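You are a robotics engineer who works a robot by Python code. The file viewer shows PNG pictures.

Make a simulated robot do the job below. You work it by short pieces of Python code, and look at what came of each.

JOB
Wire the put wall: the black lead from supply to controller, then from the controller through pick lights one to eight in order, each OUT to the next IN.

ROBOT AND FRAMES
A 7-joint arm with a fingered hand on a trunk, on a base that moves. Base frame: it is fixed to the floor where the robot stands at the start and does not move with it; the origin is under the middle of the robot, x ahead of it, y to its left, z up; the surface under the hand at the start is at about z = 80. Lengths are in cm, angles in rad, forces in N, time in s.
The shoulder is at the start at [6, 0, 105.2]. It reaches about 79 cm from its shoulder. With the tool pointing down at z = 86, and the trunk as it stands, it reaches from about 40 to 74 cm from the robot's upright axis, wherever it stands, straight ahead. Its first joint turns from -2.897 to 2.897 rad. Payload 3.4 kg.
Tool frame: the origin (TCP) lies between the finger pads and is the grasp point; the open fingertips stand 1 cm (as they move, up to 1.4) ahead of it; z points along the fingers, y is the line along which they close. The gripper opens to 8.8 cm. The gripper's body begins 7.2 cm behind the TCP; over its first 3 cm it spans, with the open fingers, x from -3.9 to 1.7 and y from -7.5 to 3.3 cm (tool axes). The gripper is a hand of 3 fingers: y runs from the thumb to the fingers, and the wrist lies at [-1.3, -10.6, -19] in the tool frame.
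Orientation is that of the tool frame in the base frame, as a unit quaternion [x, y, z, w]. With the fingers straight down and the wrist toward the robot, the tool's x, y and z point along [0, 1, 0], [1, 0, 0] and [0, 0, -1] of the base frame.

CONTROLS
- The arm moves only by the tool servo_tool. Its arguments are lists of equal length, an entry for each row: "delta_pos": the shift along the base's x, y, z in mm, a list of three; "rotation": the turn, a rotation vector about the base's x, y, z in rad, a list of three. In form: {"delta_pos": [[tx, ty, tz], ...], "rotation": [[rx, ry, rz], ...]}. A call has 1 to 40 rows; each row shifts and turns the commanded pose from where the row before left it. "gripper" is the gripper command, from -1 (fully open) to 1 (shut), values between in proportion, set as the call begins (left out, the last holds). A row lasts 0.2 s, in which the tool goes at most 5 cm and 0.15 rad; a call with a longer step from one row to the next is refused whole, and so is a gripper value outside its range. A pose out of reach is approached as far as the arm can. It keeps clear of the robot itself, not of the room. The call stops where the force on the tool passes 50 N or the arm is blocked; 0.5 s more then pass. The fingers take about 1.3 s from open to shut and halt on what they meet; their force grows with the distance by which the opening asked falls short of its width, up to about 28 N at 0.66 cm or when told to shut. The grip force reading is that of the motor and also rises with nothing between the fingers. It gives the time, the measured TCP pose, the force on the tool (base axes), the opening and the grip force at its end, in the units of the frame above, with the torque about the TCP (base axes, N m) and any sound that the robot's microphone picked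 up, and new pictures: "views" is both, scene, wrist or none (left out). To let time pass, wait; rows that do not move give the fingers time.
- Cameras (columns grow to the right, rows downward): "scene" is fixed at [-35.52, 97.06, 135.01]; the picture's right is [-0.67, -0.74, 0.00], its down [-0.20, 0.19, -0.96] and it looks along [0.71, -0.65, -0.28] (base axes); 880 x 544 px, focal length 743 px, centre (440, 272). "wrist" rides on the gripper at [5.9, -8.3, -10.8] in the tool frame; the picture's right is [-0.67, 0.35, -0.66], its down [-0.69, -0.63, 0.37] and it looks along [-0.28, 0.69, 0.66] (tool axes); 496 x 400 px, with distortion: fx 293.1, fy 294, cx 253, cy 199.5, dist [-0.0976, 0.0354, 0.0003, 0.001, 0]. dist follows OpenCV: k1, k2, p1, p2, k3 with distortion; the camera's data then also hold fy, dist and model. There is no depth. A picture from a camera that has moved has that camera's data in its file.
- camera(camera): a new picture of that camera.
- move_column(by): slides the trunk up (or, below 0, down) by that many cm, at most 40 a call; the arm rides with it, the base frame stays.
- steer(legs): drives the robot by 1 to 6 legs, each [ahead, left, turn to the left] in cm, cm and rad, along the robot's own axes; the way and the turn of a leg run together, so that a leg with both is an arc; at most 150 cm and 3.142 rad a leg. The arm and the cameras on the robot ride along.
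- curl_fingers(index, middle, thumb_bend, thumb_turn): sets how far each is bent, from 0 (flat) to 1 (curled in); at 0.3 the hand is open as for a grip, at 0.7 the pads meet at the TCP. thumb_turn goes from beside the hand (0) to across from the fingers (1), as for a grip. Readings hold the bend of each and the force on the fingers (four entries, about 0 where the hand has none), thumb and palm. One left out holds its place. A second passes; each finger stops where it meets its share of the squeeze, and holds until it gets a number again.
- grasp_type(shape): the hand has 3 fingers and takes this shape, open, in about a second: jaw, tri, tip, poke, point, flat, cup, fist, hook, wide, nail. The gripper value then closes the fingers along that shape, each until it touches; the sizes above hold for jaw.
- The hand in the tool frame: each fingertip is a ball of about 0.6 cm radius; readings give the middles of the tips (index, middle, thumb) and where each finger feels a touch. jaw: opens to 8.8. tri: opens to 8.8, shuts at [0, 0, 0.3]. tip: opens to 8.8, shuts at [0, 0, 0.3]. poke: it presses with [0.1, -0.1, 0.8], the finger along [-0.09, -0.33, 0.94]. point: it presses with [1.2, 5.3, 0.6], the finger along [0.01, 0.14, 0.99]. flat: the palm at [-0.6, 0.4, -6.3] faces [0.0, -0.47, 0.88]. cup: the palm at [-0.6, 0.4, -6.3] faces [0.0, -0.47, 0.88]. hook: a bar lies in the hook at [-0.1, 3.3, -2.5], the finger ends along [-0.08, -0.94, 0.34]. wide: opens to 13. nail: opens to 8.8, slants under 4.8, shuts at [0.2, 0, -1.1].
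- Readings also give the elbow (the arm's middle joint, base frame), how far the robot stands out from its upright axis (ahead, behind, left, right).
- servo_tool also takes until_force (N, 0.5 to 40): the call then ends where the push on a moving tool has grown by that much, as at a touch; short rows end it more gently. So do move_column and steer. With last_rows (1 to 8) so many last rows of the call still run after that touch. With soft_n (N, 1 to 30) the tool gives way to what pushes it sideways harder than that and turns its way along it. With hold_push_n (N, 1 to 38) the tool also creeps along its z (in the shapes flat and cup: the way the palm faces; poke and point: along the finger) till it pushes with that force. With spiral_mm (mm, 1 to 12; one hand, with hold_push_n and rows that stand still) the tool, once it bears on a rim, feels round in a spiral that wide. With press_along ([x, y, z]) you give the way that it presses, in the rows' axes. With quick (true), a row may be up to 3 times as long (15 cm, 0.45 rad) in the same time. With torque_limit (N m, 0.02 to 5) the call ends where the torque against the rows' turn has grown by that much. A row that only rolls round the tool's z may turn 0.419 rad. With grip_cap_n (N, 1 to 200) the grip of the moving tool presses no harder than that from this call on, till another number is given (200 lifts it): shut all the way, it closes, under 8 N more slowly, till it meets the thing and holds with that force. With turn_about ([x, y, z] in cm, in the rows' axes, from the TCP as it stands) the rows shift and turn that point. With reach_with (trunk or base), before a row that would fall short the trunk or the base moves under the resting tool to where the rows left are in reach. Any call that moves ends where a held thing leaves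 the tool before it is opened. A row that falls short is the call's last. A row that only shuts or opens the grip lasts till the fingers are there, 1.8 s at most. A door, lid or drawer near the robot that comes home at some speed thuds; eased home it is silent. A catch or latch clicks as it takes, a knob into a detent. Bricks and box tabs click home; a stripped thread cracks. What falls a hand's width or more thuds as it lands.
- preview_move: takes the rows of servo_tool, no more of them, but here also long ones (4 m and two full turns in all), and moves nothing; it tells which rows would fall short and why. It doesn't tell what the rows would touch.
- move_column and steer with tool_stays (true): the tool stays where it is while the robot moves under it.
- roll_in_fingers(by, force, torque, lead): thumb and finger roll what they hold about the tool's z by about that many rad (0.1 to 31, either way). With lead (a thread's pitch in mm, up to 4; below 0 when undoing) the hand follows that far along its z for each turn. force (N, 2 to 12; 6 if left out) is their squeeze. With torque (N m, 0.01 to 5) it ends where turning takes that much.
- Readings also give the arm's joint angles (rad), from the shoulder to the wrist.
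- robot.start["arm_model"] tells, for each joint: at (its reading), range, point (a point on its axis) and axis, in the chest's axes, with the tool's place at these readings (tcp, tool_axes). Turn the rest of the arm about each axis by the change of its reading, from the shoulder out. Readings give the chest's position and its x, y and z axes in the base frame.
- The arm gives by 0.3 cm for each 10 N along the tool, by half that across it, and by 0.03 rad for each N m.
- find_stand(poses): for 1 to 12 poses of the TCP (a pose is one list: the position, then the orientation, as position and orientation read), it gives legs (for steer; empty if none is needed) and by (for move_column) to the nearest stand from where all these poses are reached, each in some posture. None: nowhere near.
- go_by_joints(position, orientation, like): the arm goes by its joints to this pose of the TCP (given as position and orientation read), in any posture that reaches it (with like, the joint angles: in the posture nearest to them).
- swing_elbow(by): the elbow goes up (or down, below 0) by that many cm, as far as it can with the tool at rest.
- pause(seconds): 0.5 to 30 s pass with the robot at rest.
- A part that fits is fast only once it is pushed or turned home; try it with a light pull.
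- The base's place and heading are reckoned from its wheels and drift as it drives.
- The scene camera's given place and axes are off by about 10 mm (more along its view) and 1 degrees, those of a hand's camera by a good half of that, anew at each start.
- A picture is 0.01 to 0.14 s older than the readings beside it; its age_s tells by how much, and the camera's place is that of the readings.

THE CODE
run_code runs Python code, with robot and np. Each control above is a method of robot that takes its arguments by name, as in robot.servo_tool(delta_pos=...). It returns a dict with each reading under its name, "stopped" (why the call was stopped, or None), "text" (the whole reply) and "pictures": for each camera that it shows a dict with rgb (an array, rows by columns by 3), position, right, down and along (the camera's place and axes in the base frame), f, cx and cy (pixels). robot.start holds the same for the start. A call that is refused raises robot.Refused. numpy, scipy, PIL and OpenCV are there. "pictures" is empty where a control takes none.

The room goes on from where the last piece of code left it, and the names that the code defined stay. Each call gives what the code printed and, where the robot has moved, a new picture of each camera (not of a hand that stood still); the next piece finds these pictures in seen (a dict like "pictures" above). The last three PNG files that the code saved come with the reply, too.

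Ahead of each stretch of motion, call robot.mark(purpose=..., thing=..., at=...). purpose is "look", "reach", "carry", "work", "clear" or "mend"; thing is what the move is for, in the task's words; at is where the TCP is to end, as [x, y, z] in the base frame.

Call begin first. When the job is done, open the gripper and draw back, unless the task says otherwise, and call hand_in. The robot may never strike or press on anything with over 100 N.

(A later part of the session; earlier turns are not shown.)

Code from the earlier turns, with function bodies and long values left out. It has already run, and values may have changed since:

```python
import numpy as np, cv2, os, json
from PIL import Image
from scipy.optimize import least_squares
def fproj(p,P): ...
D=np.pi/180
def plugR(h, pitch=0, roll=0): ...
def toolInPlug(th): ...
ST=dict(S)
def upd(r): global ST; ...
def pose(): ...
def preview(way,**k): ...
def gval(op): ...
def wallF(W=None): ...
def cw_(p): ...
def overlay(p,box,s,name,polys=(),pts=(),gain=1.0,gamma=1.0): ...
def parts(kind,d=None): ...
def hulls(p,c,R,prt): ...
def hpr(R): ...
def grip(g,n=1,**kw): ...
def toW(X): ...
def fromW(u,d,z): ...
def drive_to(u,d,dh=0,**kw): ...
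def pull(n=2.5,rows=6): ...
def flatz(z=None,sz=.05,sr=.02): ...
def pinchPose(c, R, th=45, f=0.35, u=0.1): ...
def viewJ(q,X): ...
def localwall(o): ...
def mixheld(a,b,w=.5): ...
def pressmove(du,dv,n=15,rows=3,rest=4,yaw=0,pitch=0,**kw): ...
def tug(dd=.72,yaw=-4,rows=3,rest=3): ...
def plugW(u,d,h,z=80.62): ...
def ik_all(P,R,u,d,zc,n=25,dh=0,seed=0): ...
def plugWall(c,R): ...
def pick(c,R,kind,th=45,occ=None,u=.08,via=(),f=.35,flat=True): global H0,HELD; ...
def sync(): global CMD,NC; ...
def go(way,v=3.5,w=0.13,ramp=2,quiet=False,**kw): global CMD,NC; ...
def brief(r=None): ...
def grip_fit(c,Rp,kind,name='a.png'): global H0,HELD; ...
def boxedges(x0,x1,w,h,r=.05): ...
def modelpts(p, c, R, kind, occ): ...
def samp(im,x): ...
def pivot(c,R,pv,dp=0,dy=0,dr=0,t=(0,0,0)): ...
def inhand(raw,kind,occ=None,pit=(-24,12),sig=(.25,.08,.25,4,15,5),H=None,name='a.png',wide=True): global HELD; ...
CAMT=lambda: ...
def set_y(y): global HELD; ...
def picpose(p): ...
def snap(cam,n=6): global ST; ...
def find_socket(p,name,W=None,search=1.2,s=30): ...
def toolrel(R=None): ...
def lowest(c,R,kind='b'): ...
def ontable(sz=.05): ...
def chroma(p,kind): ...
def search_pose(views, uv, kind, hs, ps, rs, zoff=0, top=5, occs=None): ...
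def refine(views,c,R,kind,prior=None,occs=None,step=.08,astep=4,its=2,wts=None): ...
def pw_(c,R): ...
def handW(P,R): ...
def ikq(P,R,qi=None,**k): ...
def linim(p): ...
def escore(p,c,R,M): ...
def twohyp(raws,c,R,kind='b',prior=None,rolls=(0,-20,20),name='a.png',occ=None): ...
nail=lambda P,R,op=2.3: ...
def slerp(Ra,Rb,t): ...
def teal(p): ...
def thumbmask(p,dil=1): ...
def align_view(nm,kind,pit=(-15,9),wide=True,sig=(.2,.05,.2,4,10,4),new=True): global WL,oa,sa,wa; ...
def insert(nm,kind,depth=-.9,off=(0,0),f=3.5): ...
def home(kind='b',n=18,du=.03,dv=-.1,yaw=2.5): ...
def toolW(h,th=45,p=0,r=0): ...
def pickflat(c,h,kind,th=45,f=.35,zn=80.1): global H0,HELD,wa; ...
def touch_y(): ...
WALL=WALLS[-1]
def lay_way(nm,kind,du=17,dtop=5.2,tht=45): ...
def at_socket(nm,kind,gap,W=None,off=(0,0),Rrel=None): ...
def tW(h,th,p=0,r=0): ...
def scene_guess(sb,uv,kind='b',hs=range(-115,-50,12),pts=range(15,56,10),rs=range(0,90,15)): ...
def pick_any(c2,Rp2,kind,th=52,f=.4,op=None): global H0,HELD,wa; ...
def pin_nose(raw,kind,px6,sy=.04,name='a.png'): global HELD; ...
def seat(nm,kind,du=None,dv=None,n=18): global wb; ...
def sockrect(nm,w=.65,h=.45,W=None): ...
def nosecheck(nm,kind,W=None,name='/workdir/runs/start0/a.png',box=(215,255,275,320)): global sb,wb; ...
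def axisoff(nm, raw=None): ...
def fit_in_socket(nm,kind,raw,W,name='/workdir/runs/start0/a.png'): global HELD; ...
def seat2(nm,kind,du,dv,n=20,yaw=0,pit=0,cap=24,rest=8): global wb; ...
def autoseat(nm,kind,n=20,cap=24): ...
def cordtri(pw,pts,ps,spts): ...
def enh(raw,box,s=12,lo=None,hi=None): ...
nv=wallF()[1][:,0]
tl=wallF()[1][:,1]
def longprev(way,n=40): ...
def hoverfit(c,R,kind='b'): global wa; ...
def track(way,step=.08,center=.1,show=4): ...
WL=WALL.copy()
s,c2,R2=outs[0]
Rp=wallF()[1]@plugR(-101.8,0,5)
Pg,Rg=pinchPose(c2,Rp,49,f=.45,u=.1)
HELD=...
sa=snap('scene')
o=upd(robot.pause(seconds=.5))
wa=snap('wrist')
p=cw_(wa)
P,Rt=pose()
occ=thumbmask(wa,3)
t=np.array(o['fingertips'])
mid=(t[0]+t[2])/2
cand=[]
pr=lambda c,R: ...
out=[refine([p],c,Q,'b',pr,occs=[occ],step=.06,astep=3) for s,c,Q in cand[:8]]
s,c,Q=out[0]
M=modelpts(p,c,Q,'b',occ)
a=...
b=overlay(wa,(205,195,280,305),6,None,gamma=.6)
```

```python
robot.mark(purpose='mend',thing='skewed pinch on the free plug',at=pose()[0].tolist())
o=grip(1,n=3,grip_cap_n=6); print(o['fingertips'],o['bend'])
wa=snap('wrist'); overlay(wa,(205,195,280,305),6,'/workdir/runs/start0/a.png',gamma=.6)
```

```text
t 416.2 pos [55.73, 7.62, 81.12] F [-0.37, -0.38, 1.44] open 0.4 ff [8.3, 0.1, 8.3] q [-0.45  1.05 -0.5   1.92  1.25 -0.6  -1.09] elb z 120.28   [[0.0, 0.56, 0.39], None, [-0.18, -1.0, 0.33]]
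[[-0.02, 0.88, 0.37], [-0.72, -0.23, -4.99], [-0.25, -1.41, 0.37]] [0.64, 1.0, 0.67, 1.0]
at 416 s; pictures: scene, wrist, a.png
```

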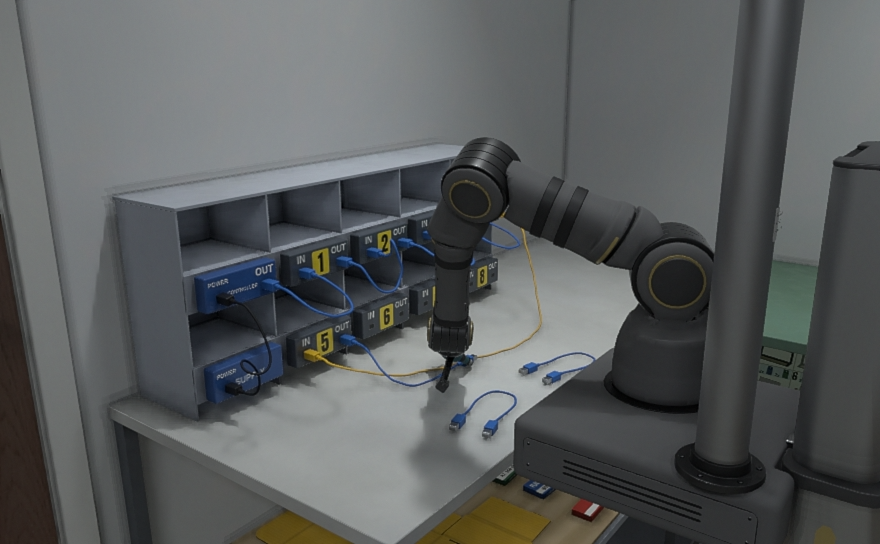

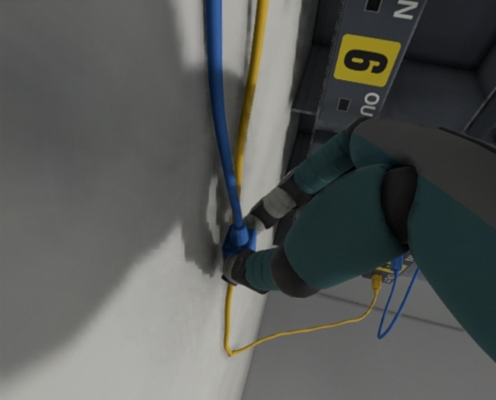

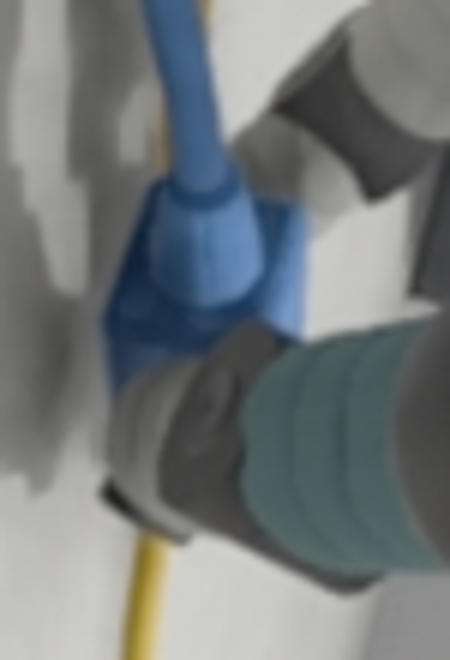

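```python
sync(); P,R=pose()
robot.mark(purpose='carry',thing='blue lead, free plug to 6 IN',at=at_socket('6I','b',1.9)[0].tolist())
o=go([(P+[0,0,2.2]+tl*.5,R)],v=1.2,ramp=1); print(o['fingertips'])
o=grip(1,n=2,grip_cap_n=13); print(o['fingertips'])
def widefit(raw,kind='b',th=47,ys=range(-10,16,5),ps_=range(-15,10,5),rs=range(-14,15,7),name='/workdir/runs/start0/a.png',occ=None):
    global HELD
    p=cw_(raw); P,Rt=pose(); occ=thumbmask(raw,3) if occ is None else occ; t=np.array(ST['fingertips']); mid=(t[0]+t[2])/2; mid[1]=(mid[1]+touch_y())/2; cand=[]
    ax=t[0]-t[2]; ax/=np.linalg.norm(ax)
    for dy in ys:
      for dp in ps_:
        for dr in rs:
            Q=Rt@toolInPlug(th).T@plugR(dy,dp,dr)
            for f in(.1,.4,.7):
                for uu in(0,.25):
                    c=P+Rt@mid+Q[:,0]*f-Q[:,2]*uu
                    M=modelpts(p,c,Q,kind,occ); cand.append((max(escore(p,c+p['right']*a+p['down']*b,Q,M) for a in(-.08,0,.08) for b in(-.08,0,.08)),c,Q))
    cand.sort(key=lambda a:-a[0])
    pr=lambda c,R:np.r_[((P+Rt@mid-c)@R[:,1])/.06,np.cross(Rt@ax,R[:,1])/(6*D)]
    out=[refine([p],c,Q,kind,pr,occs=[occ],step=.06,astep=3) for s,c,Q in cand[:8]]; out.sort(key=lambda a:-a[0])
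    for s,c,Q in out[:4]: print(round(s,3),pw_(c,Q),'rel45',hpr(toolInPlug(45)@Rt.T@Q),'index',(P+Rt@t[0]-c)@Q,'thumb',(P+Rt@t[2]-c)@Q)
    s,c,Q=out[0]; M=modelpts(p,c,Q,kind,occ); HELD=(Rt.T@(c-P),Rt.T@Q)
    a=overlay(raw,(205,195,280,305),6,None,[(hulls(p,c,Q,parts(kind))[1][0],(255,0,0))],[(fproj(p,c+M[0]@Q.T),(255,255,0))],gamma=.6); b=overlay(raw,(205,195,280,305),6,None,gamma=.6)
    Image.fromarray(np.concatenate([a,b],1)).save(name); return c,Q
wa=snap('wrist'); c,Q=widefit(wa)
```

```text
t 417.2 pos [55.68, 8.02, 83.33] F [-0.3, 0.3, 0.4] open 0.4 ff [8.1, 0.1, 8.2] q [-0.47  0.98 -0.52  1.96  1.28 -0.59 -1.15] elb z 122.17   [[0.05, 0.52, 0.46], None, [-0.19, -1.05, 0.31]]
   err [ 0.13 -0.06  0.02] [-0.08  0.03  0.21]
[[-0.02, 0.88, 0.37], [-0.72, -0.23, -4.99], [-0.25, -1.41, 0.37]]
t 417.6 pos [55.69, 8.03, 83.33] F [-0.19, -0.22, -0.14] open 0.47 ff [13.4, 0.0, 13.3] q [-0.47  0.98 -0.52  1.96  1.28 -0.59 -1.15] elb z 122.17   [[0.42, 0.59, 0.37], None, [-0.18, -0.89, 0.3]]
[[0.58, 0.74, 0.38], [-0.81, -0.19, -4.86], [-0.41, -1.24, 0.2]]
0.759 uvd [ 0.72 18.45] z 82.95 hpr [-94.81  -2.37  -6.23] rel45 [  7.27   2.2  -10.76] index [-0.93  1.02 -0.22] thumb [-0.65 -1.14  0.23]
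0.759 uvd [ 0.77 18.44] z 82.94 hpr [-92.05  -1.99  -6.1 ] rel45 [  9.99   2.79 -10.41] index [-0.93  1.04 -0.22] thumb [-0.75 -1.12  0.24]
0.756 uvd [ 0.67 18.45] z 82.98 hpr [-94.88  -3.18  -8.67] rel45 [  7.25   1.38 -13.21] index [-0.89  1.03 -0.19] thumb [-0.59 -1.14  0.16]
0.755 uvd [ 0.63 18.47] z 82.98 hpr [-94.74  -3.16  -8.85] rel45 [  7.39   1.42 -13.38] index [-0.85  1.06 -0.19] thumb [-0.55 -1.12  0.15]
at 418 s; pictures: scene, wrist, a.png
```

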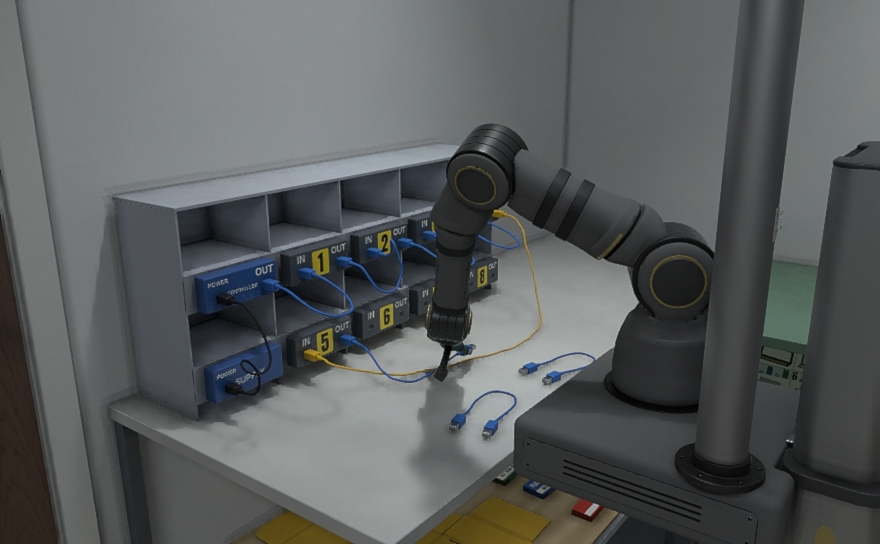

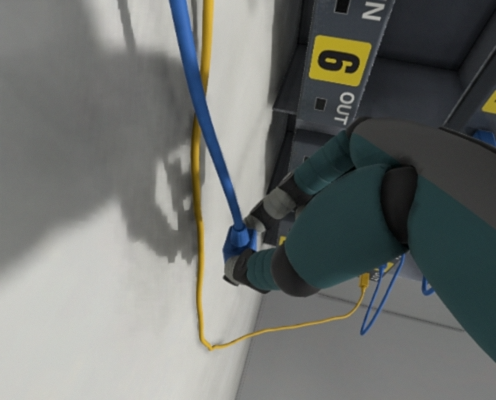

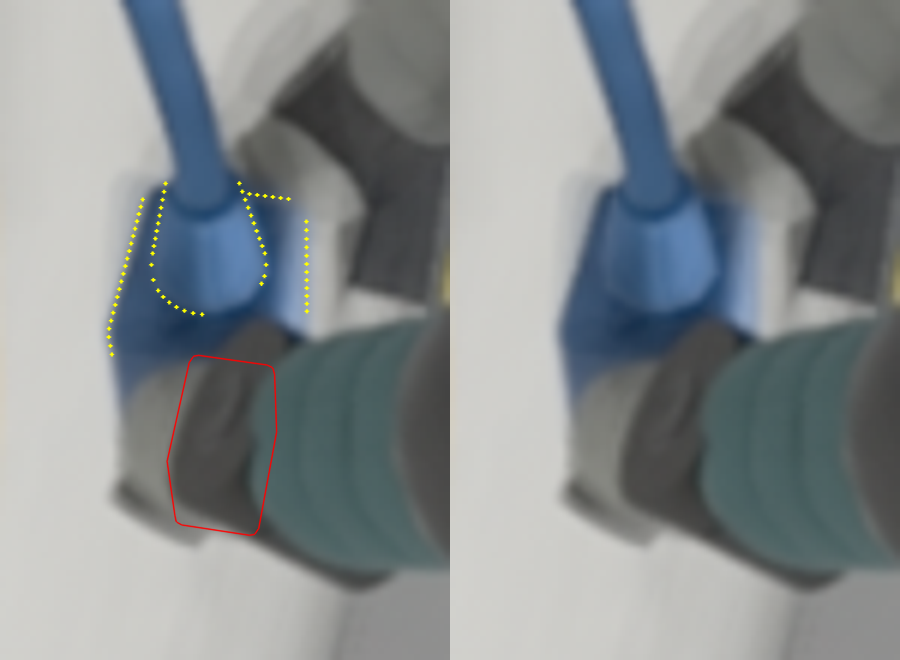

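```python
o=upd(robot.pause(seconds=.5)); brief(o); print(o['fingertips'],o['bend'])
wa=snap('wrist'); c,Q=widefit(wa)
```

```text
t 418.4 pos [55.69, 8.03, 83.32] F [0.49, 0.14, 0.05] open 0.35 ff [14.3, 0.0, 14.2] q [-0.47  0.98 -0.52  1.96  1.28 -0.59 -1.15] elb z 122.17   [[0.11, 0.51, 0.36], None, [0.06, -1.13, 0.34]]
[[-0.01, 0.83, 0.41], [-0.7, -0.23, -4.94], [-0.1, -1.35, 0.29]] [0.65, 1.0, 0.68, 1.0]
0.831 uvd [ 0.46 18.57] z 82.78 hpr [-102.03    0.57    6.93] rel45 [-0.19  4.52  1.85] index [-0.4   1.11  0.09] thumb [-0.43 -1.06  0.31]
0.83 uvd [ 0.48 18.56] z 82.78 hpr [-102.19    0.56    6.62] rel45 [-0.36  4.5   1.52] index [-0.42  1.1   0.1 ] thumb [-0.44 -1.08  0.31]
0.83 uvd [ 0.48 18.56] z 82.78 hpr [-102.14    0.61    6.39] rel45 [-0.31  4.55  1.29] index [-0.42  1.1   0.1 ] thumb [-0.44 -1.08  0.3 ]
0.821 uvd [ 0.52 18.64] z 82.85 hpr [-106.55   -2.79    2.2 ] rel45 [-4.39  0.76 -3.17] index [-0.55  1.11  0.15] thumb [-0.41 -1.07  0.18]
at 418 s; pictures: scene, wrist, a.png
```

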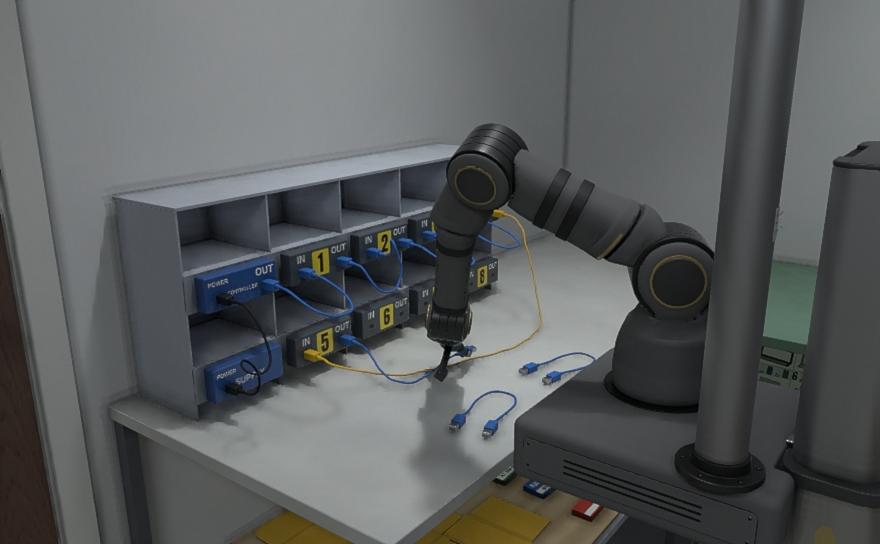

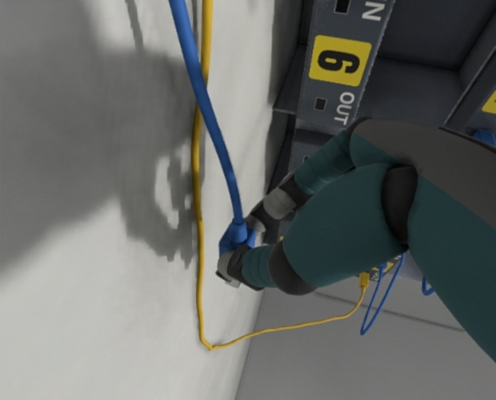

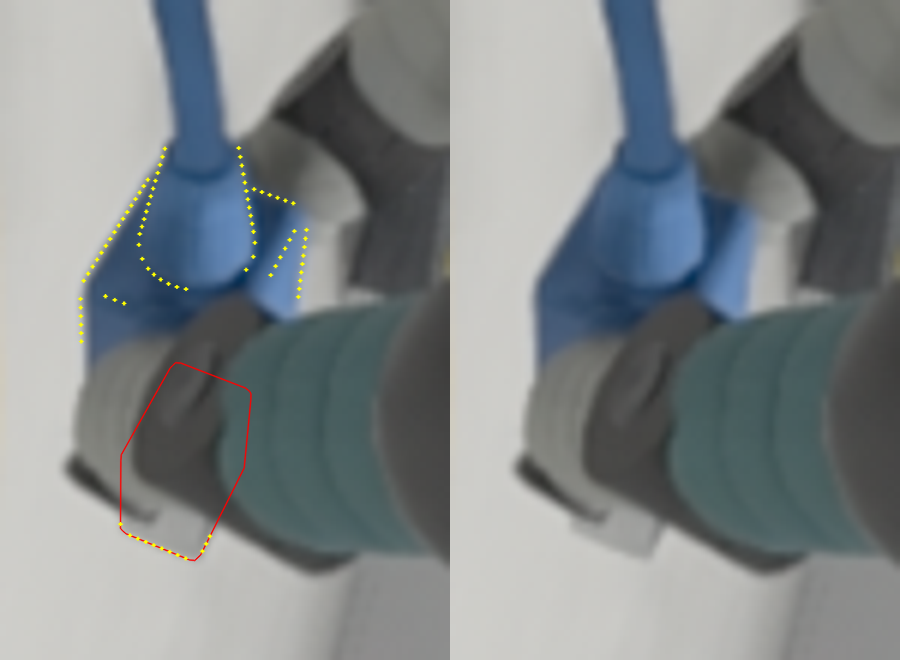

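```python
sync(); P,R=pose(); Pf,Rf=at_socket('6I','b',1.9); handW(Pf,Rf)
way=[(fromW(-.5,17.5,85.5),slerp(R,Rf,.25)),(fromW(-3,15,85.8),slerp(R,Rf,.75)),(Pf-nv*6,Rf),(Pf,Rf)]
o=preview(way+[at_socket('6I','b',-1.7)],v=2,w=.12,ramp=3)
if 'every row' in o['text']:
    o=go(way,v=2,w=.12,ramp=3); print(o['fingertips'])
    if touch_y() is not None:
        set_y(touch_y()); align_view('6I','b',pit=(-9,9),sig=(.2,.05,.2,3,8,4))
```

```text
{'index': [-7.1, 4.9, 85.4], 'thumb': [-2.5, 4.8, 85.5], 'knuckle': [-7.9, 9.6, 89.4], 'palm': [-3.0, 10.5, 91.6], 'flange': [1.3, 14.4, 95.5], 'wrist': [5.4, 18.6, 99.3], 'cam': [4.7, 17.5, 89.1], 'thumbbase': [-0.3, 8.1, 88.4]}
23 rows; every row is in reach
fingertips at the last pose, as now bent (base frame): [[71.3, 16.6, 85.5], [67.8, 15.0, 89.5], [71.6, 14.4, 85.6]]
t 423.0 pos [67.56, 15.06, 85.71] F [-0.4, 0.4, -0.6] open 0.35 ff [15.0, 0.1, 14.9] q [ 0.12  1.16 -0.53  1.31 -1.36 -1.23 -0.2 ] elb z 117.76   [[-0.02, 0.63, 0.37], None, [-0.1, -1.06, 0.26]]
   err [ 0.03 -0.08  0.08] [0.01 0.03 0.  ]
[[-0.01, 0.83, 0.41], [-0.7, -0.23, -4.94], [-0.35, -1.4, 0.37]]
w6I 6I
CW [-0.01  0.71  0.35] [-0.21  0.43 -0.21] WALL [ 73.51  11.4  100.26] 11.33
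  w6I 1 mean [-0.06 -1.73] chi 0.9
local shift u,v,d [ 0.07  0.04 -0.05]
inhand 0.64 [-0.04  0.03  0.1   5.1   0.69 -4.27] alt pitch [0.58 0.63 0.7 ] | rel wall hpr [ 4.77  0.64 -4.35] tip uvd [ -4.78 -14.89   1.81] pinch in plug [-0.54 -0.02  0.12]
at 423 s; pictures: scene, wrist, a.png
```

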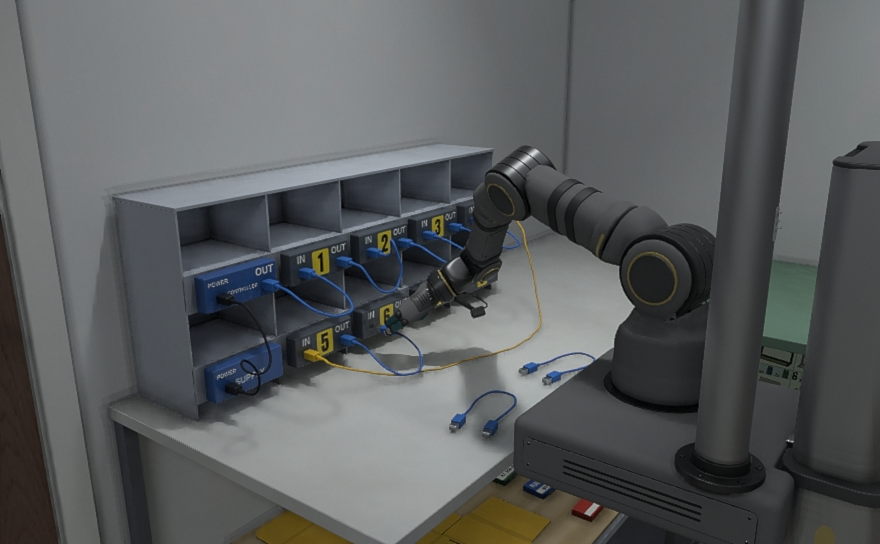

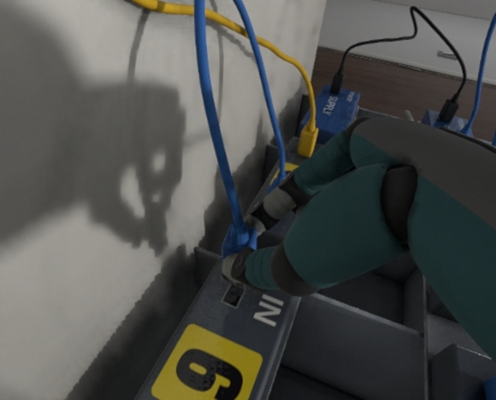

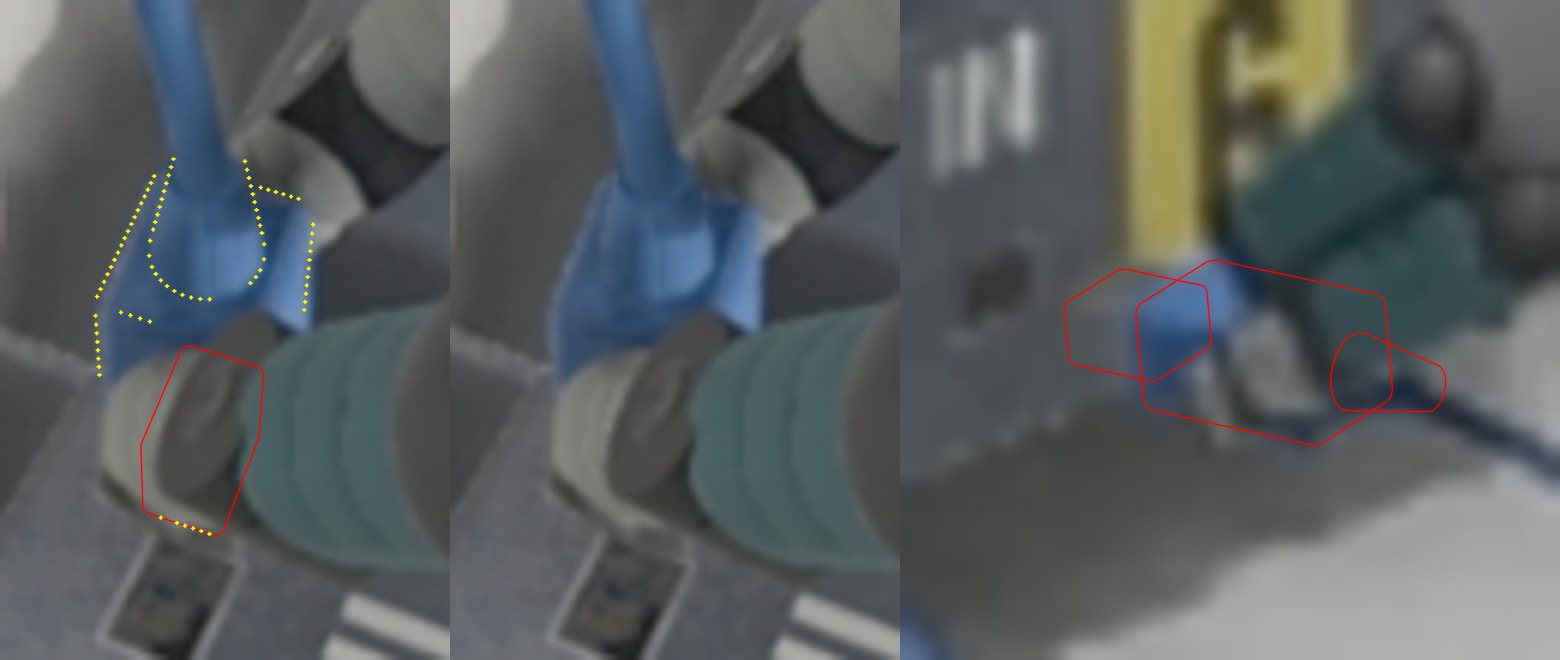

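```python
w0=wa; wa=snap('wrist'); print(np.abs(wa['f32']-w0['f32'])[200:300,210:280].mean())
Image.fromarray(np.concatenate([enh(w0,(212,262,267,312),12,35,110),enh(wa,(212,262,267,312),12,35,110)],1)).save('/workdir/runs/start0/b.png')
```

```text
1.6732857
at 423 s; pictures: b.png
```

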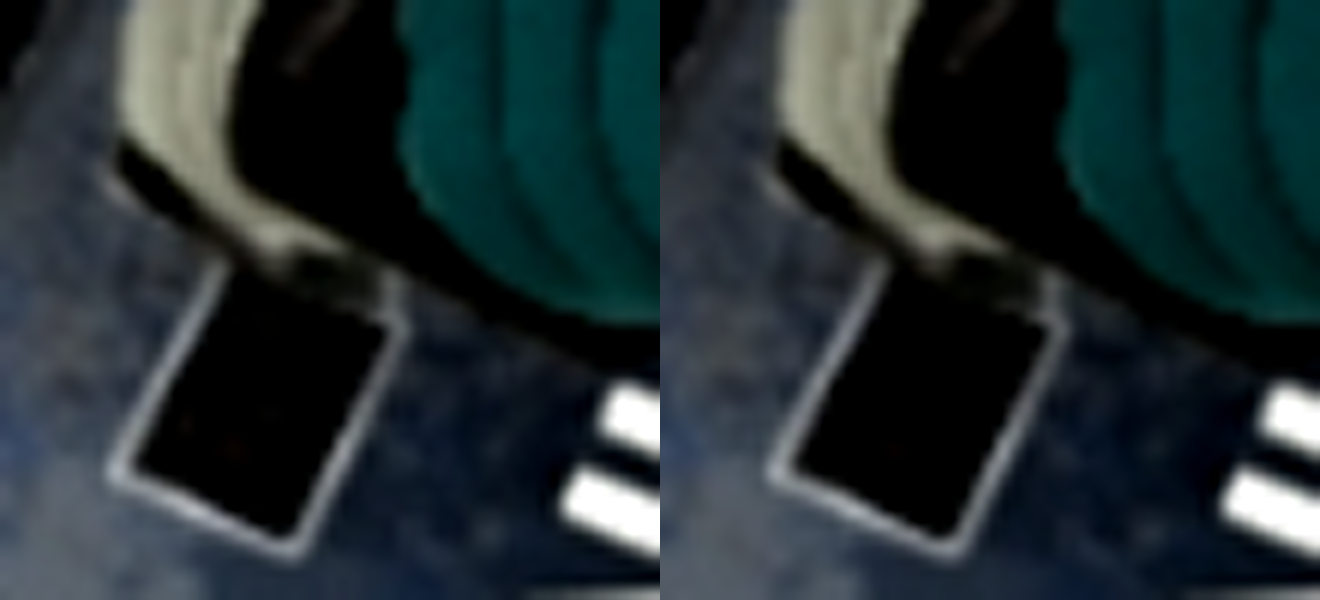

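```python
c,Q=pin_nose(wa,'b',(198,550),name='/workdir/runs/start0/a.png')
P,Rt=pose(); t=np.array(ST['fingertips']); print('index',(P+Rt@t[0]-c)@Q,'thumb',(P+Rt@t[2]-c)@Q)
```

```text
pinned 0.61 hpr [ 1.03 -3.79 -5.32] tip [ -4.62 -14.65   1.7 ] res [-0.16  0.09]
index [-0.54  0.99  0.11] thumb [-0.37 -1.25  0.25]
at 423 s; pictures: a.png
```

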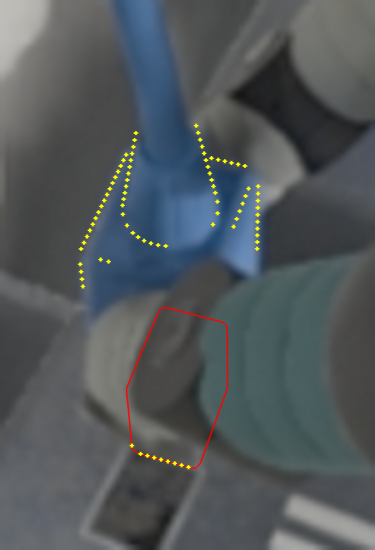

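```python
def rimshift(raw,nm,corners,W=None):
    # corners: measured pixel positions of the rim's centre line, order (-u,-v),(+u,-v),(+u,+v),(-u,+v); None = hidden
    W=(WALL if W is None else W).copy(); p=cw_(raw); Rw=wallF()[1]; X=sockrect(nm,.69,.5,W); idx=[i for i,x in enumerate(corners) if x is not None]; m=np.array([corners[i] for i in idx])
    so=least_squares(lambda x:np.r_[(fproj(p,X[idx]-Rw[:,1]*x[0]+Rw[:,2]*x[1]-Rw[:,0]*x[2])-m).ravel()/.3,x/.1],np.zeros(3)); x=so.x
    print('rim shift u,v,d',x,'res',so.fun[:-3].round(1)); W[:3]+=-Rw[:,1]*x[0]+Rw[:,2]*x[1]-Rw[:,0]*x[2]; return W
cv=lambda x,y,box=(212,262),s=12:np.array([box[0]+(x+.5)/s-.5,box[1]+(y+.5)/s-.5])
print(fproj(cw_(wa),sockrect('6I',.69,.5,WL)), cv(117,472),cv(297,553),cv(402,325))
WL2=rimshift(wa,'6I',[None,cv(117,472),cv(297,553),cv(402,325)],WL)
```

```text
[[230.95 281.9 ]
 [221.12 300.48]
 [236.41 307.04]
 [245.61 287.91]] [221.29 300.88] [236.29 307.62] [245.04 288.62]
rim shift u,v,d [ 0.01 -0.01 -0.07] res [-1.   0.5 -0.2 -0.1  1.3 -0.5]
at 423 s; pictures: none, as the robot has not moved
```

```python
WL=WL2
o=insert('6I','b',off=(-.03,0.02)); print(o['fingertips']); nosecheck('6I','b')
```

```text
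t 425.0 pos [69.85, 15.31, 85.75] F [2.6, -0.1, -0.9] open 0.35 ff [14.5, 0.0, 15.2] q [ 0.18  1.26 -0.52  1.08 -1.4  -1.26  0.02] elb z 115.16 STOP stopped in row 7: the force on the tool changed by as much as was aske  [[0.01, 0.57, 0.4], None, [-0.16, -1.02, 0.29]]
   err [-0.5  -0.16  0.1 ] [ 0.04 -0.37  0.18]
tip [ -4.41 -14.83  -0.49] F [ 0.61 -0.9  -2.53]
[[0.02, 0.92, 0.39], [-0.7, -0.23, -4.94], [-0.16, -1.39, 0.27]]
tip [ -4.51 -14.91  -0.5 ] hpr [ 0.21 -0.43  0.03]
at 425 s; pictures: scene, wrist, a.png
```

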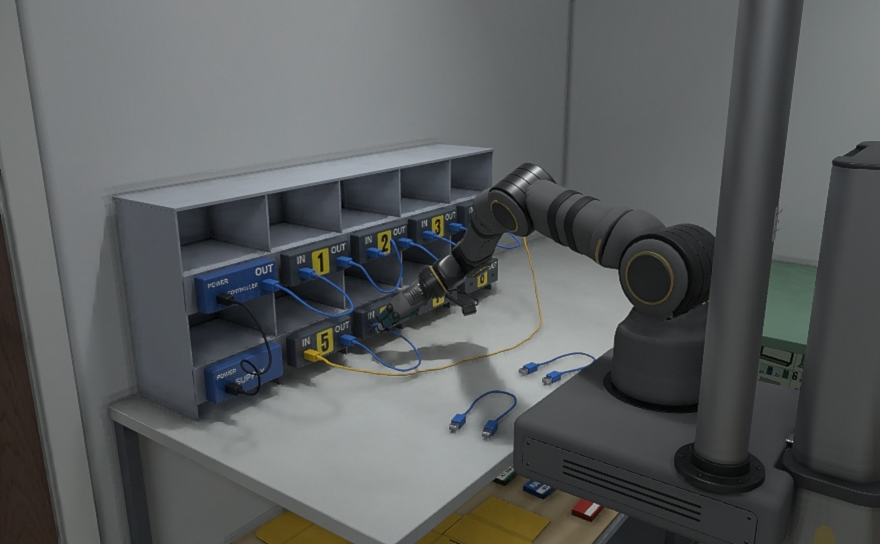

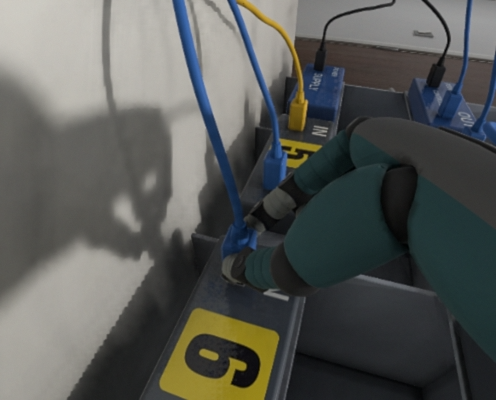

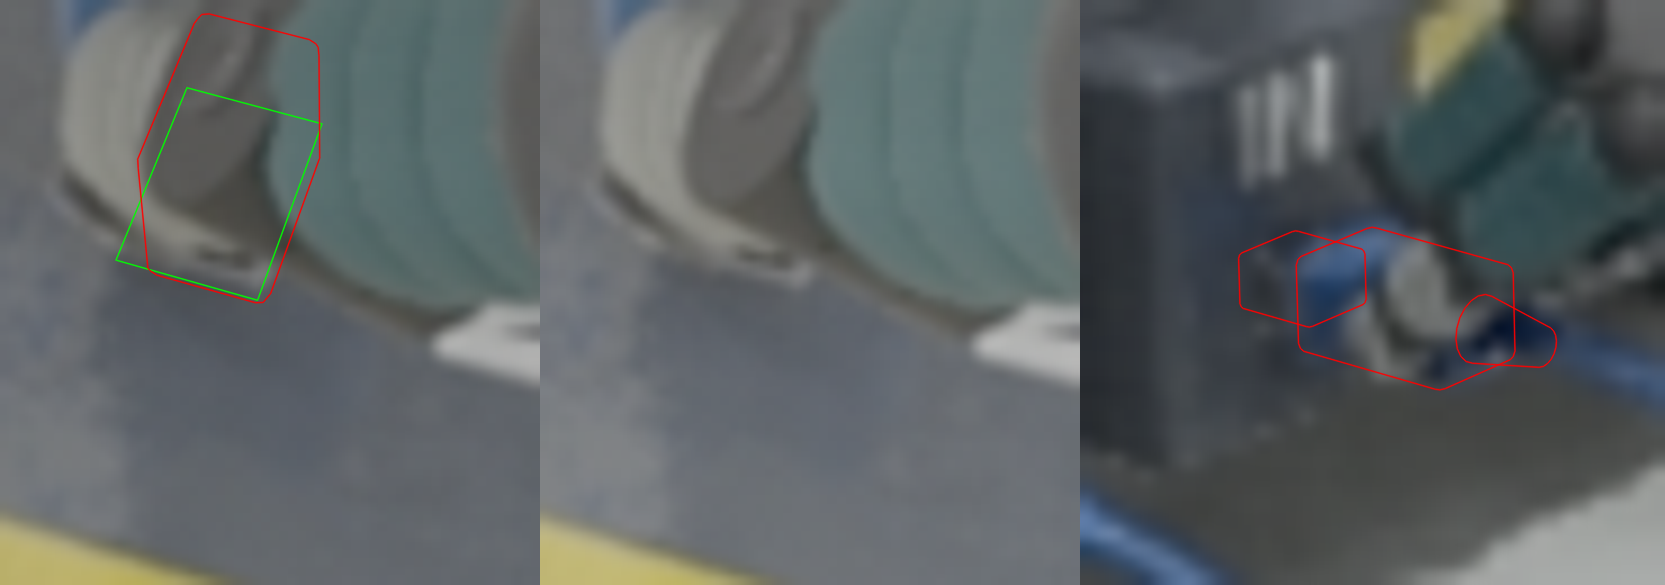

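```python
ok=seat2('6I','b',.02,-.06,20,yaw=3,cap=23); print(ST['fingertips'])
```

```text
t 427.6 pos [70.87, 15.47, 85.72] F [-15.81, -2.3, 0.61] open 0.33 ff [28.6, 0.1, 27.5] q [ 0.23  1.36 -0.53  0.87 -1.44 -1.29  0.12] elb z 112.76  HEARD snap [[0.11, 0.81, 0.42], None, [0.17, -0.9, 0.36]]
tip [ -4.53 -14.89  -1.52] F [-0.85  0.61 15.95] end 18.689538815495155
t 428.9 pos [70.55, 15.38, 85.64] F [3.0, -0.97, -0.68] open 0.28 ff [23.6, 0.0, 25.1] q [ 0.2   1.3  -0.52  0.99 -1.42 -1.26  0.07] elb z 114.32   [[0.0, 0.76, 0.43], None, [-0.11, -0.87, 0.21]]
pull [ 1.54 -0.68 -2.75]
[[-0.03, 0.84, 0.35], [-0.7, -0.23, -4.94], [-0.08, -1.29, 0.27]]
at 429 s; pictures: scene, wrist
```

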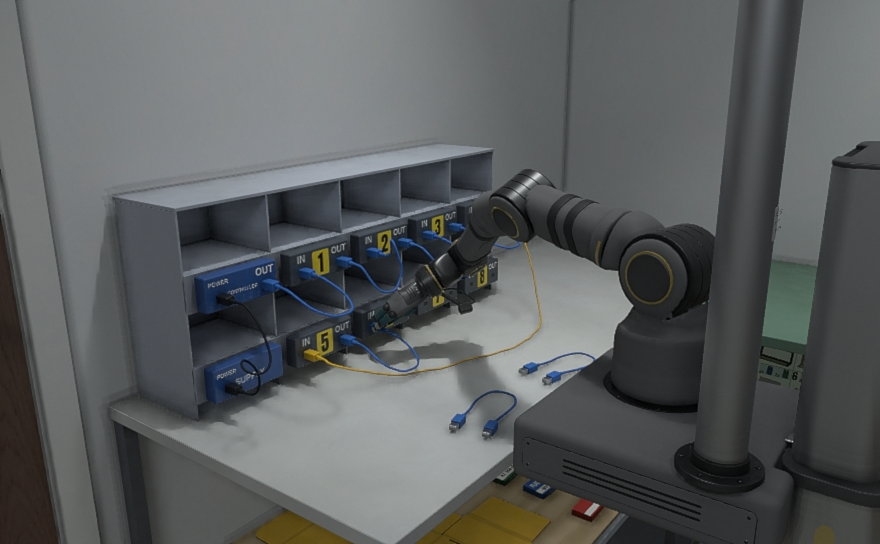

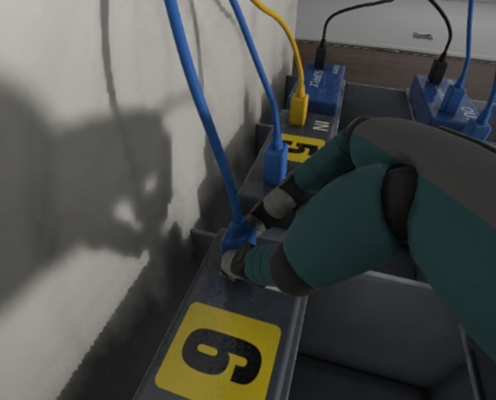

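```python
cE,RE=plugW(-17.75,36.33,103.7,80.66); Pg,Rg=pinchPose(cE,RE,51); handW(Pg,Rg)
P,R=pose(); Ph=Pg+[0,0,3.3]-Rg[:,2]*.8
way=[(P-nv*2.6+[0,0,1.8],R),(fromW(-5,14,88),tW(3,47)),(fromW(-8,24,89),tW(35,48)),(fromW(-14,33,87.5),tW(85,50)),(Ph,Rg)]
for w in way: handW(*w)
o=preview(way+[(Pg,Rg)],v=3.3,w=.13,ramp=2.5)
sh=tl*33.5
Rt=tW(0,51)
carry=[(Pg+[0,0,5],Rg),(fromW(-14,31,98),tW(75,51)),(fromW(-6,25,111),tW(35,51)),(fromW(6,19,115),tW(5,51)),(fromW(17,14,114),Rt),(fromW(17,14,93),Rt),(fromW(10,13,86),Rt),(fromW(4.5,1.5,85.6),tW(0,46))]
track(way+[(Ph+sh,Rg),(Pg+sh,Rg)]+[(a+sh,b) for a,b in carry],center=.03)
```

```text
{'index': [-16.9, 38.5, 80.8], 'thumb': [-17.9, 34.0, 80.8], 'knuckle': [-11.9, 38.0, 84.7], 'palm': [-12.2, 32.9, 86.8], 'flange': [-9.4, 27.7, 90.4], 'wrist': [-6.1, 22.6, 93.9], 'cam': [-7.3, 23.9, 83.8], 'thumbbase': [-15.2, 31.0, 83.5]}
{'index': [-6.8, 4.5, 87.4], 'thumb': [-2.2, 4.5, 87.1], 'knuckle': [-7.2, 9.0, 91.8], 'palm': [-2.1, 9.7, 93.6], 'flange': [2.5, 13.4, 97.4], 'wrist': [6.9, 17.4, 101.0], 'cam': [5.3, 16.9, 90.9], 'thumbbase': [0.3, 7.6, 90.0]}
{'index': [-7.3, 13.9, 87.8], 'thumb': [-2.7, 13.7, 87.8], 'knuckle': [-7.8, 18.5, 92.1], 'palm': [-2.7, 19.1, 94.2], 'flange': [1.9, 22.6, 98.1], 'wrist': [6.3, 26.4, 101.9], 'cam': [5.2, 25.8, 91.7], 'thumbbase': [-0.3, 16.7, 90.7]}
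{'index': [-10.0, 25.1, 88.8], 'thumb': [-6.2, 22.5, 88.8], 'knuckle': [-7.9, 29.4, 93.0], 'palm': [-3.3, 27.2, 95.1], 'flange': [2.5, 27.8, 98.9], 'wrist': [8.3, 28.8, 102.7], 'cam': [7.0, 28.6, 92.5], 'thumbbase': [-2.5, 23.8, 91.7]}
{'index': [-14.4, 35.3, 87.3], 'thumb': [-14.0, 30.7, 87.3], 'knuckle': [-9.7, 36.4, 91.4], 'palm': [-8.4, 31.5, 93.4], 'flange': [-4.0, 27.4, 97.1], 'wrist': [0.6, 23.6, 100.7], 'cam': [-0.7, 24.5, 90.5], 'thumbbase': [-10.5, 28.7, 90.1]}
{'index': [-16.2, 38.3, 84.6], 'thumb': [-17.3, 33.9, 84.6], 'knuckle': [-11.3, 37.9, 88.5], 'palm': [-11.6, 32.8, 90.6], 'flange': [-8.8, 27.6, 94.2], 'wrist': [-5.5, 22.4, 97.7], 'cam': [-6.7, 23.7, 87.6], 'thumbbase': [-14.6, 30.8, 87.3]}
22 rows; every row is in reach
fingertips at the last pose, as now bent (base frame): [[33.5, 21.1, 80.8], [36.1, 18.1, 84.7], [35.5, 22.0, 81.0]]
[-4.5  4.7 87.4] [ 0.17  1.17 -0.54  1.21 -1.43 -1.3  -0.01] err 0.00 margin 0.71 jump 0.11
[-5. 14. 88.] [ 0.1   0.93 -0.59  1.71 -1.47 -1.36 -0.36] err 0.00 margin 0.65 jump 0.15
[-8. 24. 89.] [ 0.13  0.91 -0.64  1.76 -1.89 -1.66 -0.7 ] err 0.00 margin 0.35 jump 0.07
[-14.   33.   87.5] [-0.04  0.96 -0.57  1.71 -2.43 -1.74 -1.13] err 0.00 margin 0.25 jump 0.06
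[-16.6  36.   84.8] [-0.16  1.01 -0.52  1.72 -2.57 -1.66 -1.27] err 0.00 margin 0.29 jump 0.04
[-50.1  36.   84.8] [-0.68  1.04 -0.22  1.47 -2.09 -1.51 -0.62] err 0.00 margin 0.33 jump 0.06
[-50.7  36.1  81. ] [-0.67  1.16 -0.21  1.39 -2.07 -1.48 -0.65] err 0.00 margin 0.51 jump 0.06
[-50.7  36.1  86. ] [-0.69  1.01 -0.23  1.48 -2.09 -1.52 -0.6 ] err 0.00 margin 0.49 jump 0.08
[-47.5  30.9  98. ] [-0.64  0.55 -0.33  1.84 -1.91 -1.4  -0.36] err 0.00 margin 0.51 jump 0.08
[-39.5  24.9 111. ] [-0.66 -0.   -0.47  2.08 -1.91 -1.01  0.15] err 0.00 margin 0.48 jump 0.09
[-27.5  18.9 115. ] [-0.54 -0.16 -0.53  2.09 -2.03 -0.73  0.46] err 0.00 margin 0.45 jump 0.05
[-16.5  13.9 114. ] [-0.38  0.11 -0.73  1.89 -1.89 -1.01  0.29] err 0.00 margin 0.50 jump 0.06
[-16.5  13.9  93. ] [-0.21  0.63 -0.58  2.05 -1.28 -1.12 -0.41] err 0.00 margin 0.50 jump 0.08
[-23.5  12.9  86. ] [-0.29  0.82 -0.42  2.   -0.99 -1.05 -0.57] err 0.00 margin 0.52 jump 0.07
[-29.    1.4  85.6] [-0.29  1.08 -0.38  1.37 -1.23 -0.81 -0.04] err 0.00 margin 0.65 jump 0.13
at 429 s; pictures: scene, wrist
```

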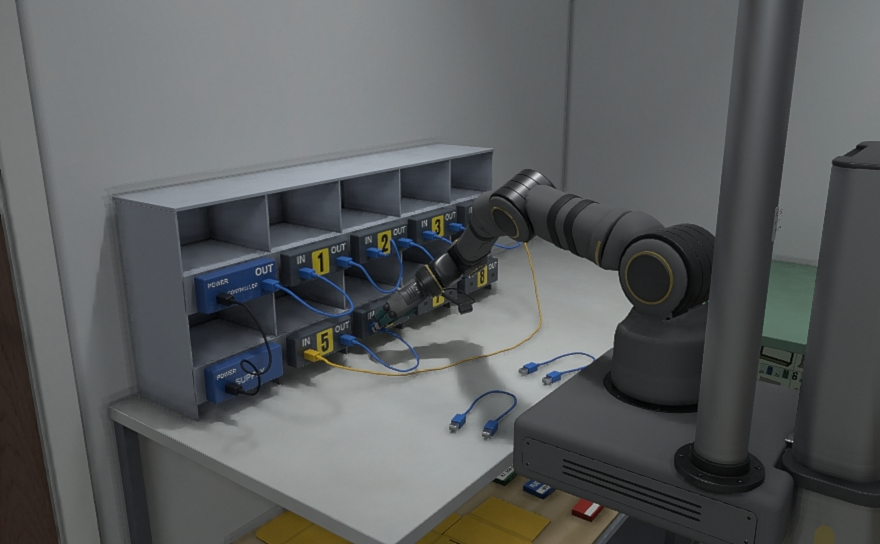

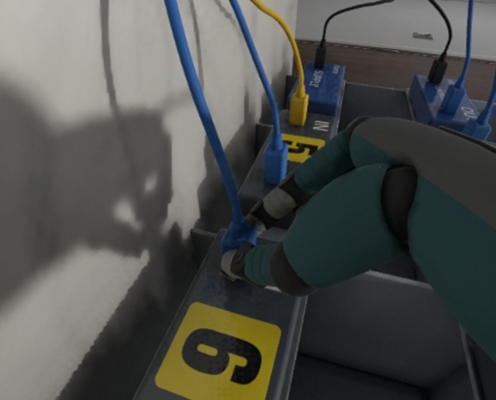

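```python
robot.mark(purpose='clear',thing='plug in 6 IN',at=way[1][0].tolist())
grip(gval(3.3),grip_cap_n=14); sync(); P,R=pose(); way[0]=(P-nv*2.6+[0,0,1.9],R)
robot.mark(purpose='reach',thing='blue lead for 6 OUT to 7 IN, first plug',at=Pg.tolist())
o=go(way,v=3.3,w=.13,ramp=2.5)
if not o['stopped']:
    w0=snap('wrist'); c0,R0=hoverfit(cE,RE); e0=toW(c0); h0=hpr(wallF()[1].T@R0)[0]
    o=drive_to(17,67.7,tool_stays=True); sync()
    wa=snap('wrist'); p=cw_(wa)
    s,c,R=max((refine([p],c0+a*nv+b*tl,R0,'b',flatz(z=80.66),its=1) for a in(-1,-.5,0,.5,1) for b in(-1,-.5,0,.5,1)),key=lambda x:x[0])
    c,R=hoverfit(c,R); print('drift',c-c0,hpr(R)[0]-hpr(R0)[0])
```

```text
t 430.3 pos [70.37, 15.54, 85.77] F [1.12, -0.12, -0.27] open 3.44 ff [0.1, 0.1, 0.1] q [ 0.2   1.3  -0.52  1.   -1.42 -1.27  0.07] elb z 113.89   
t 434.7 pos [34.8, 20.61, 84.67] F [-1.0, -1.1, -0.4] open 3.43 ff [0.0, 0.2, 0.1] q [-0.17  1.03 -0.54  1.71 -2.55 -1.68 -1.28] elb z 121.21   
   err [-0.12  0.05 -0.09] [ 0.23  0.22 -0.35]
plug [34.29 21.8  80.59] h,p,r [113.98  -0.51  -0.08] n [91] med [np.float64(0.17)] sd [0.06 0.04 0.03] [0.62 0.35 0.39] 
uvd [-17.9   36.41] z 80.59 hpr [102.65  -0.51  -0.08]
leg [  0.16 -33.46] -0.008233259087464084
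t 441.7 pos [34.87, 21.46, 84.65] F [0.4, 0.2, 0.2] open 3.43 ff [0.0, 0.0, 0.1] q [-0.69  1.04 -0.22  1.49 -2.09 -1.5  -0.64] elb z 120.46   
[10.71, -17.64, 0.201] [16.14 67.28  0.  ] [50.8, 27.8, 35.7, 28.1]
plug [34.44 22.53 80.7 ] h,p,r [114.78   0.32  -0.42] n [102] med [np.float64(0.17)] sd [0.06 0.03 0.03] [0.56 0.24 0.36] 
uvd [-18.58  36.12] z 80.70 hpr [103.45   0.32  -0.42]
drift [0.15 0.72 0.11] 0.8044103807541347
at 442 s; pictures: scene, wrist, a.png
```

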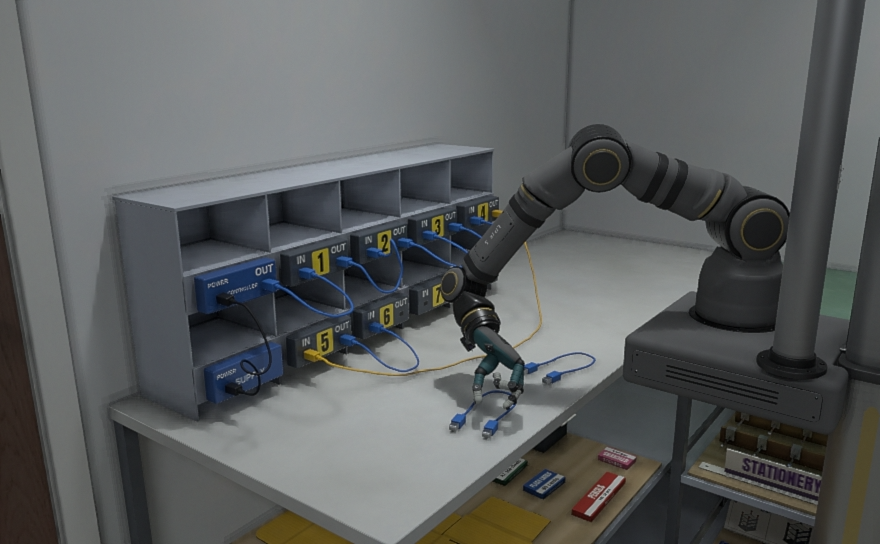

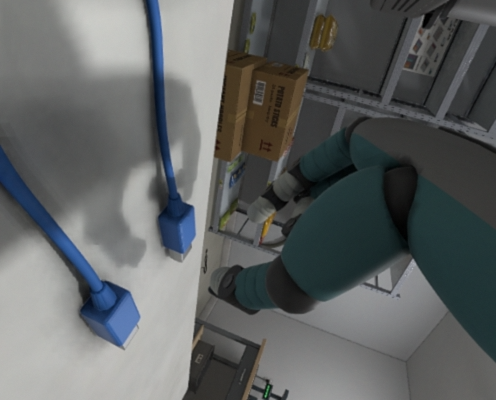

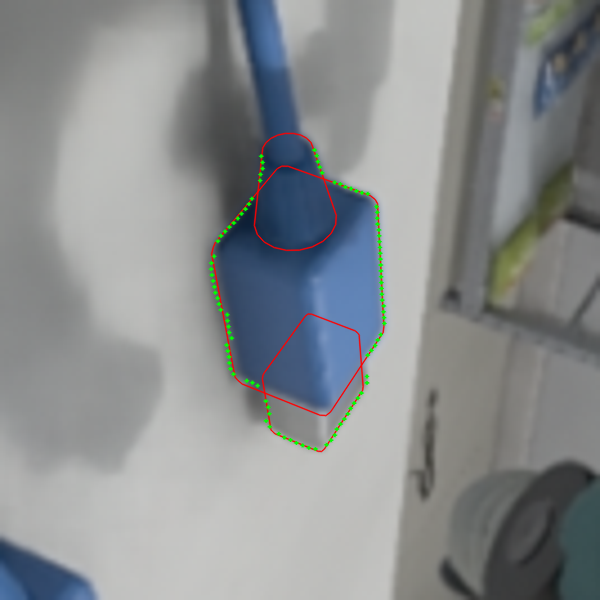

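```python
WALL[:2]+=(c-c0)[:2]*.9; nv=wallF()[1][:,0]; tl=wallF()[1][:,1]
c[2]=80.66
o=pickflat(c,103.3,'b',th=51,f=.4); print(o['fingertips'])
set_y(touch_y())
P,R=pose(); Rt=tW(0,51)
way=[(P+[0,0,5],R),(fromW(-15,32,98),tW(80,51)),(fromW(-8,26,112),tW(40,51)),(fromW(4,20,116),tW(6,51)),(fromW(16.5,14,115.5),Rt),(fromW(17,13.5,110),Rt),(fromW(17,13.5,94),Rt),(fromW(12.5,13,87),Rt),(fromW(6,10.5,85.7),tW(0,48))]
o=preview(way,v=3.5,w=.13,ramp=5.2)
```

```text
t 444.3 pos [34.67, 21.78, 80.98] F [-0.6, -0.3, 1.1] open 3.43 ff [0.1, 0.1, 0.0] q [-0.68  1.16 -0.2   1.4  -2.08 -1.48 -0.65] elb z 117.53   
   err [-0.04 -0.16  0.  ] [-0.19  0.25  0.39]
t 446.2 pos [34.68, 21.78, 80.98] F [0.03, -0.06, 0.01] open 0.92 ff [12.9, 0.0, 13.0] q [-0.68  1.16 -0.2   1.4  -2.08 -1.48 -0.65] elb z 117.53   [[0.15, 0.61, 0.3], None, [-0.08, -0.99, 0.22]]
inhand 0.77 [ 0.05 -0.01  0.05  0.81 -0.15 -0.49] alt pitch [-0.48 -0.51 -0.18] | rel wall hpr [104.11  -0.15  -0.49] tip uvd [-20.39 -19.55  37.  ] pinch in plug [-0.54  0.01  0.15]
HELD [-0.22 -0.04  0.82] [ 0.59  5.88 -0.65]
[[0.13, 0.93, 0.29], [-0.66, -0.34, -4.59], [0.0, -1.36, 0.15]]
35 rows; every row is in reach
fingertips at the last pose, as now bent (base frame): [[64.6, 5.0, 85.4], [61.8, 3.2, 89.3], [65.0, 2.7, 85.6]]
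at 446 s; pictures: scene, wrist, a.png
```

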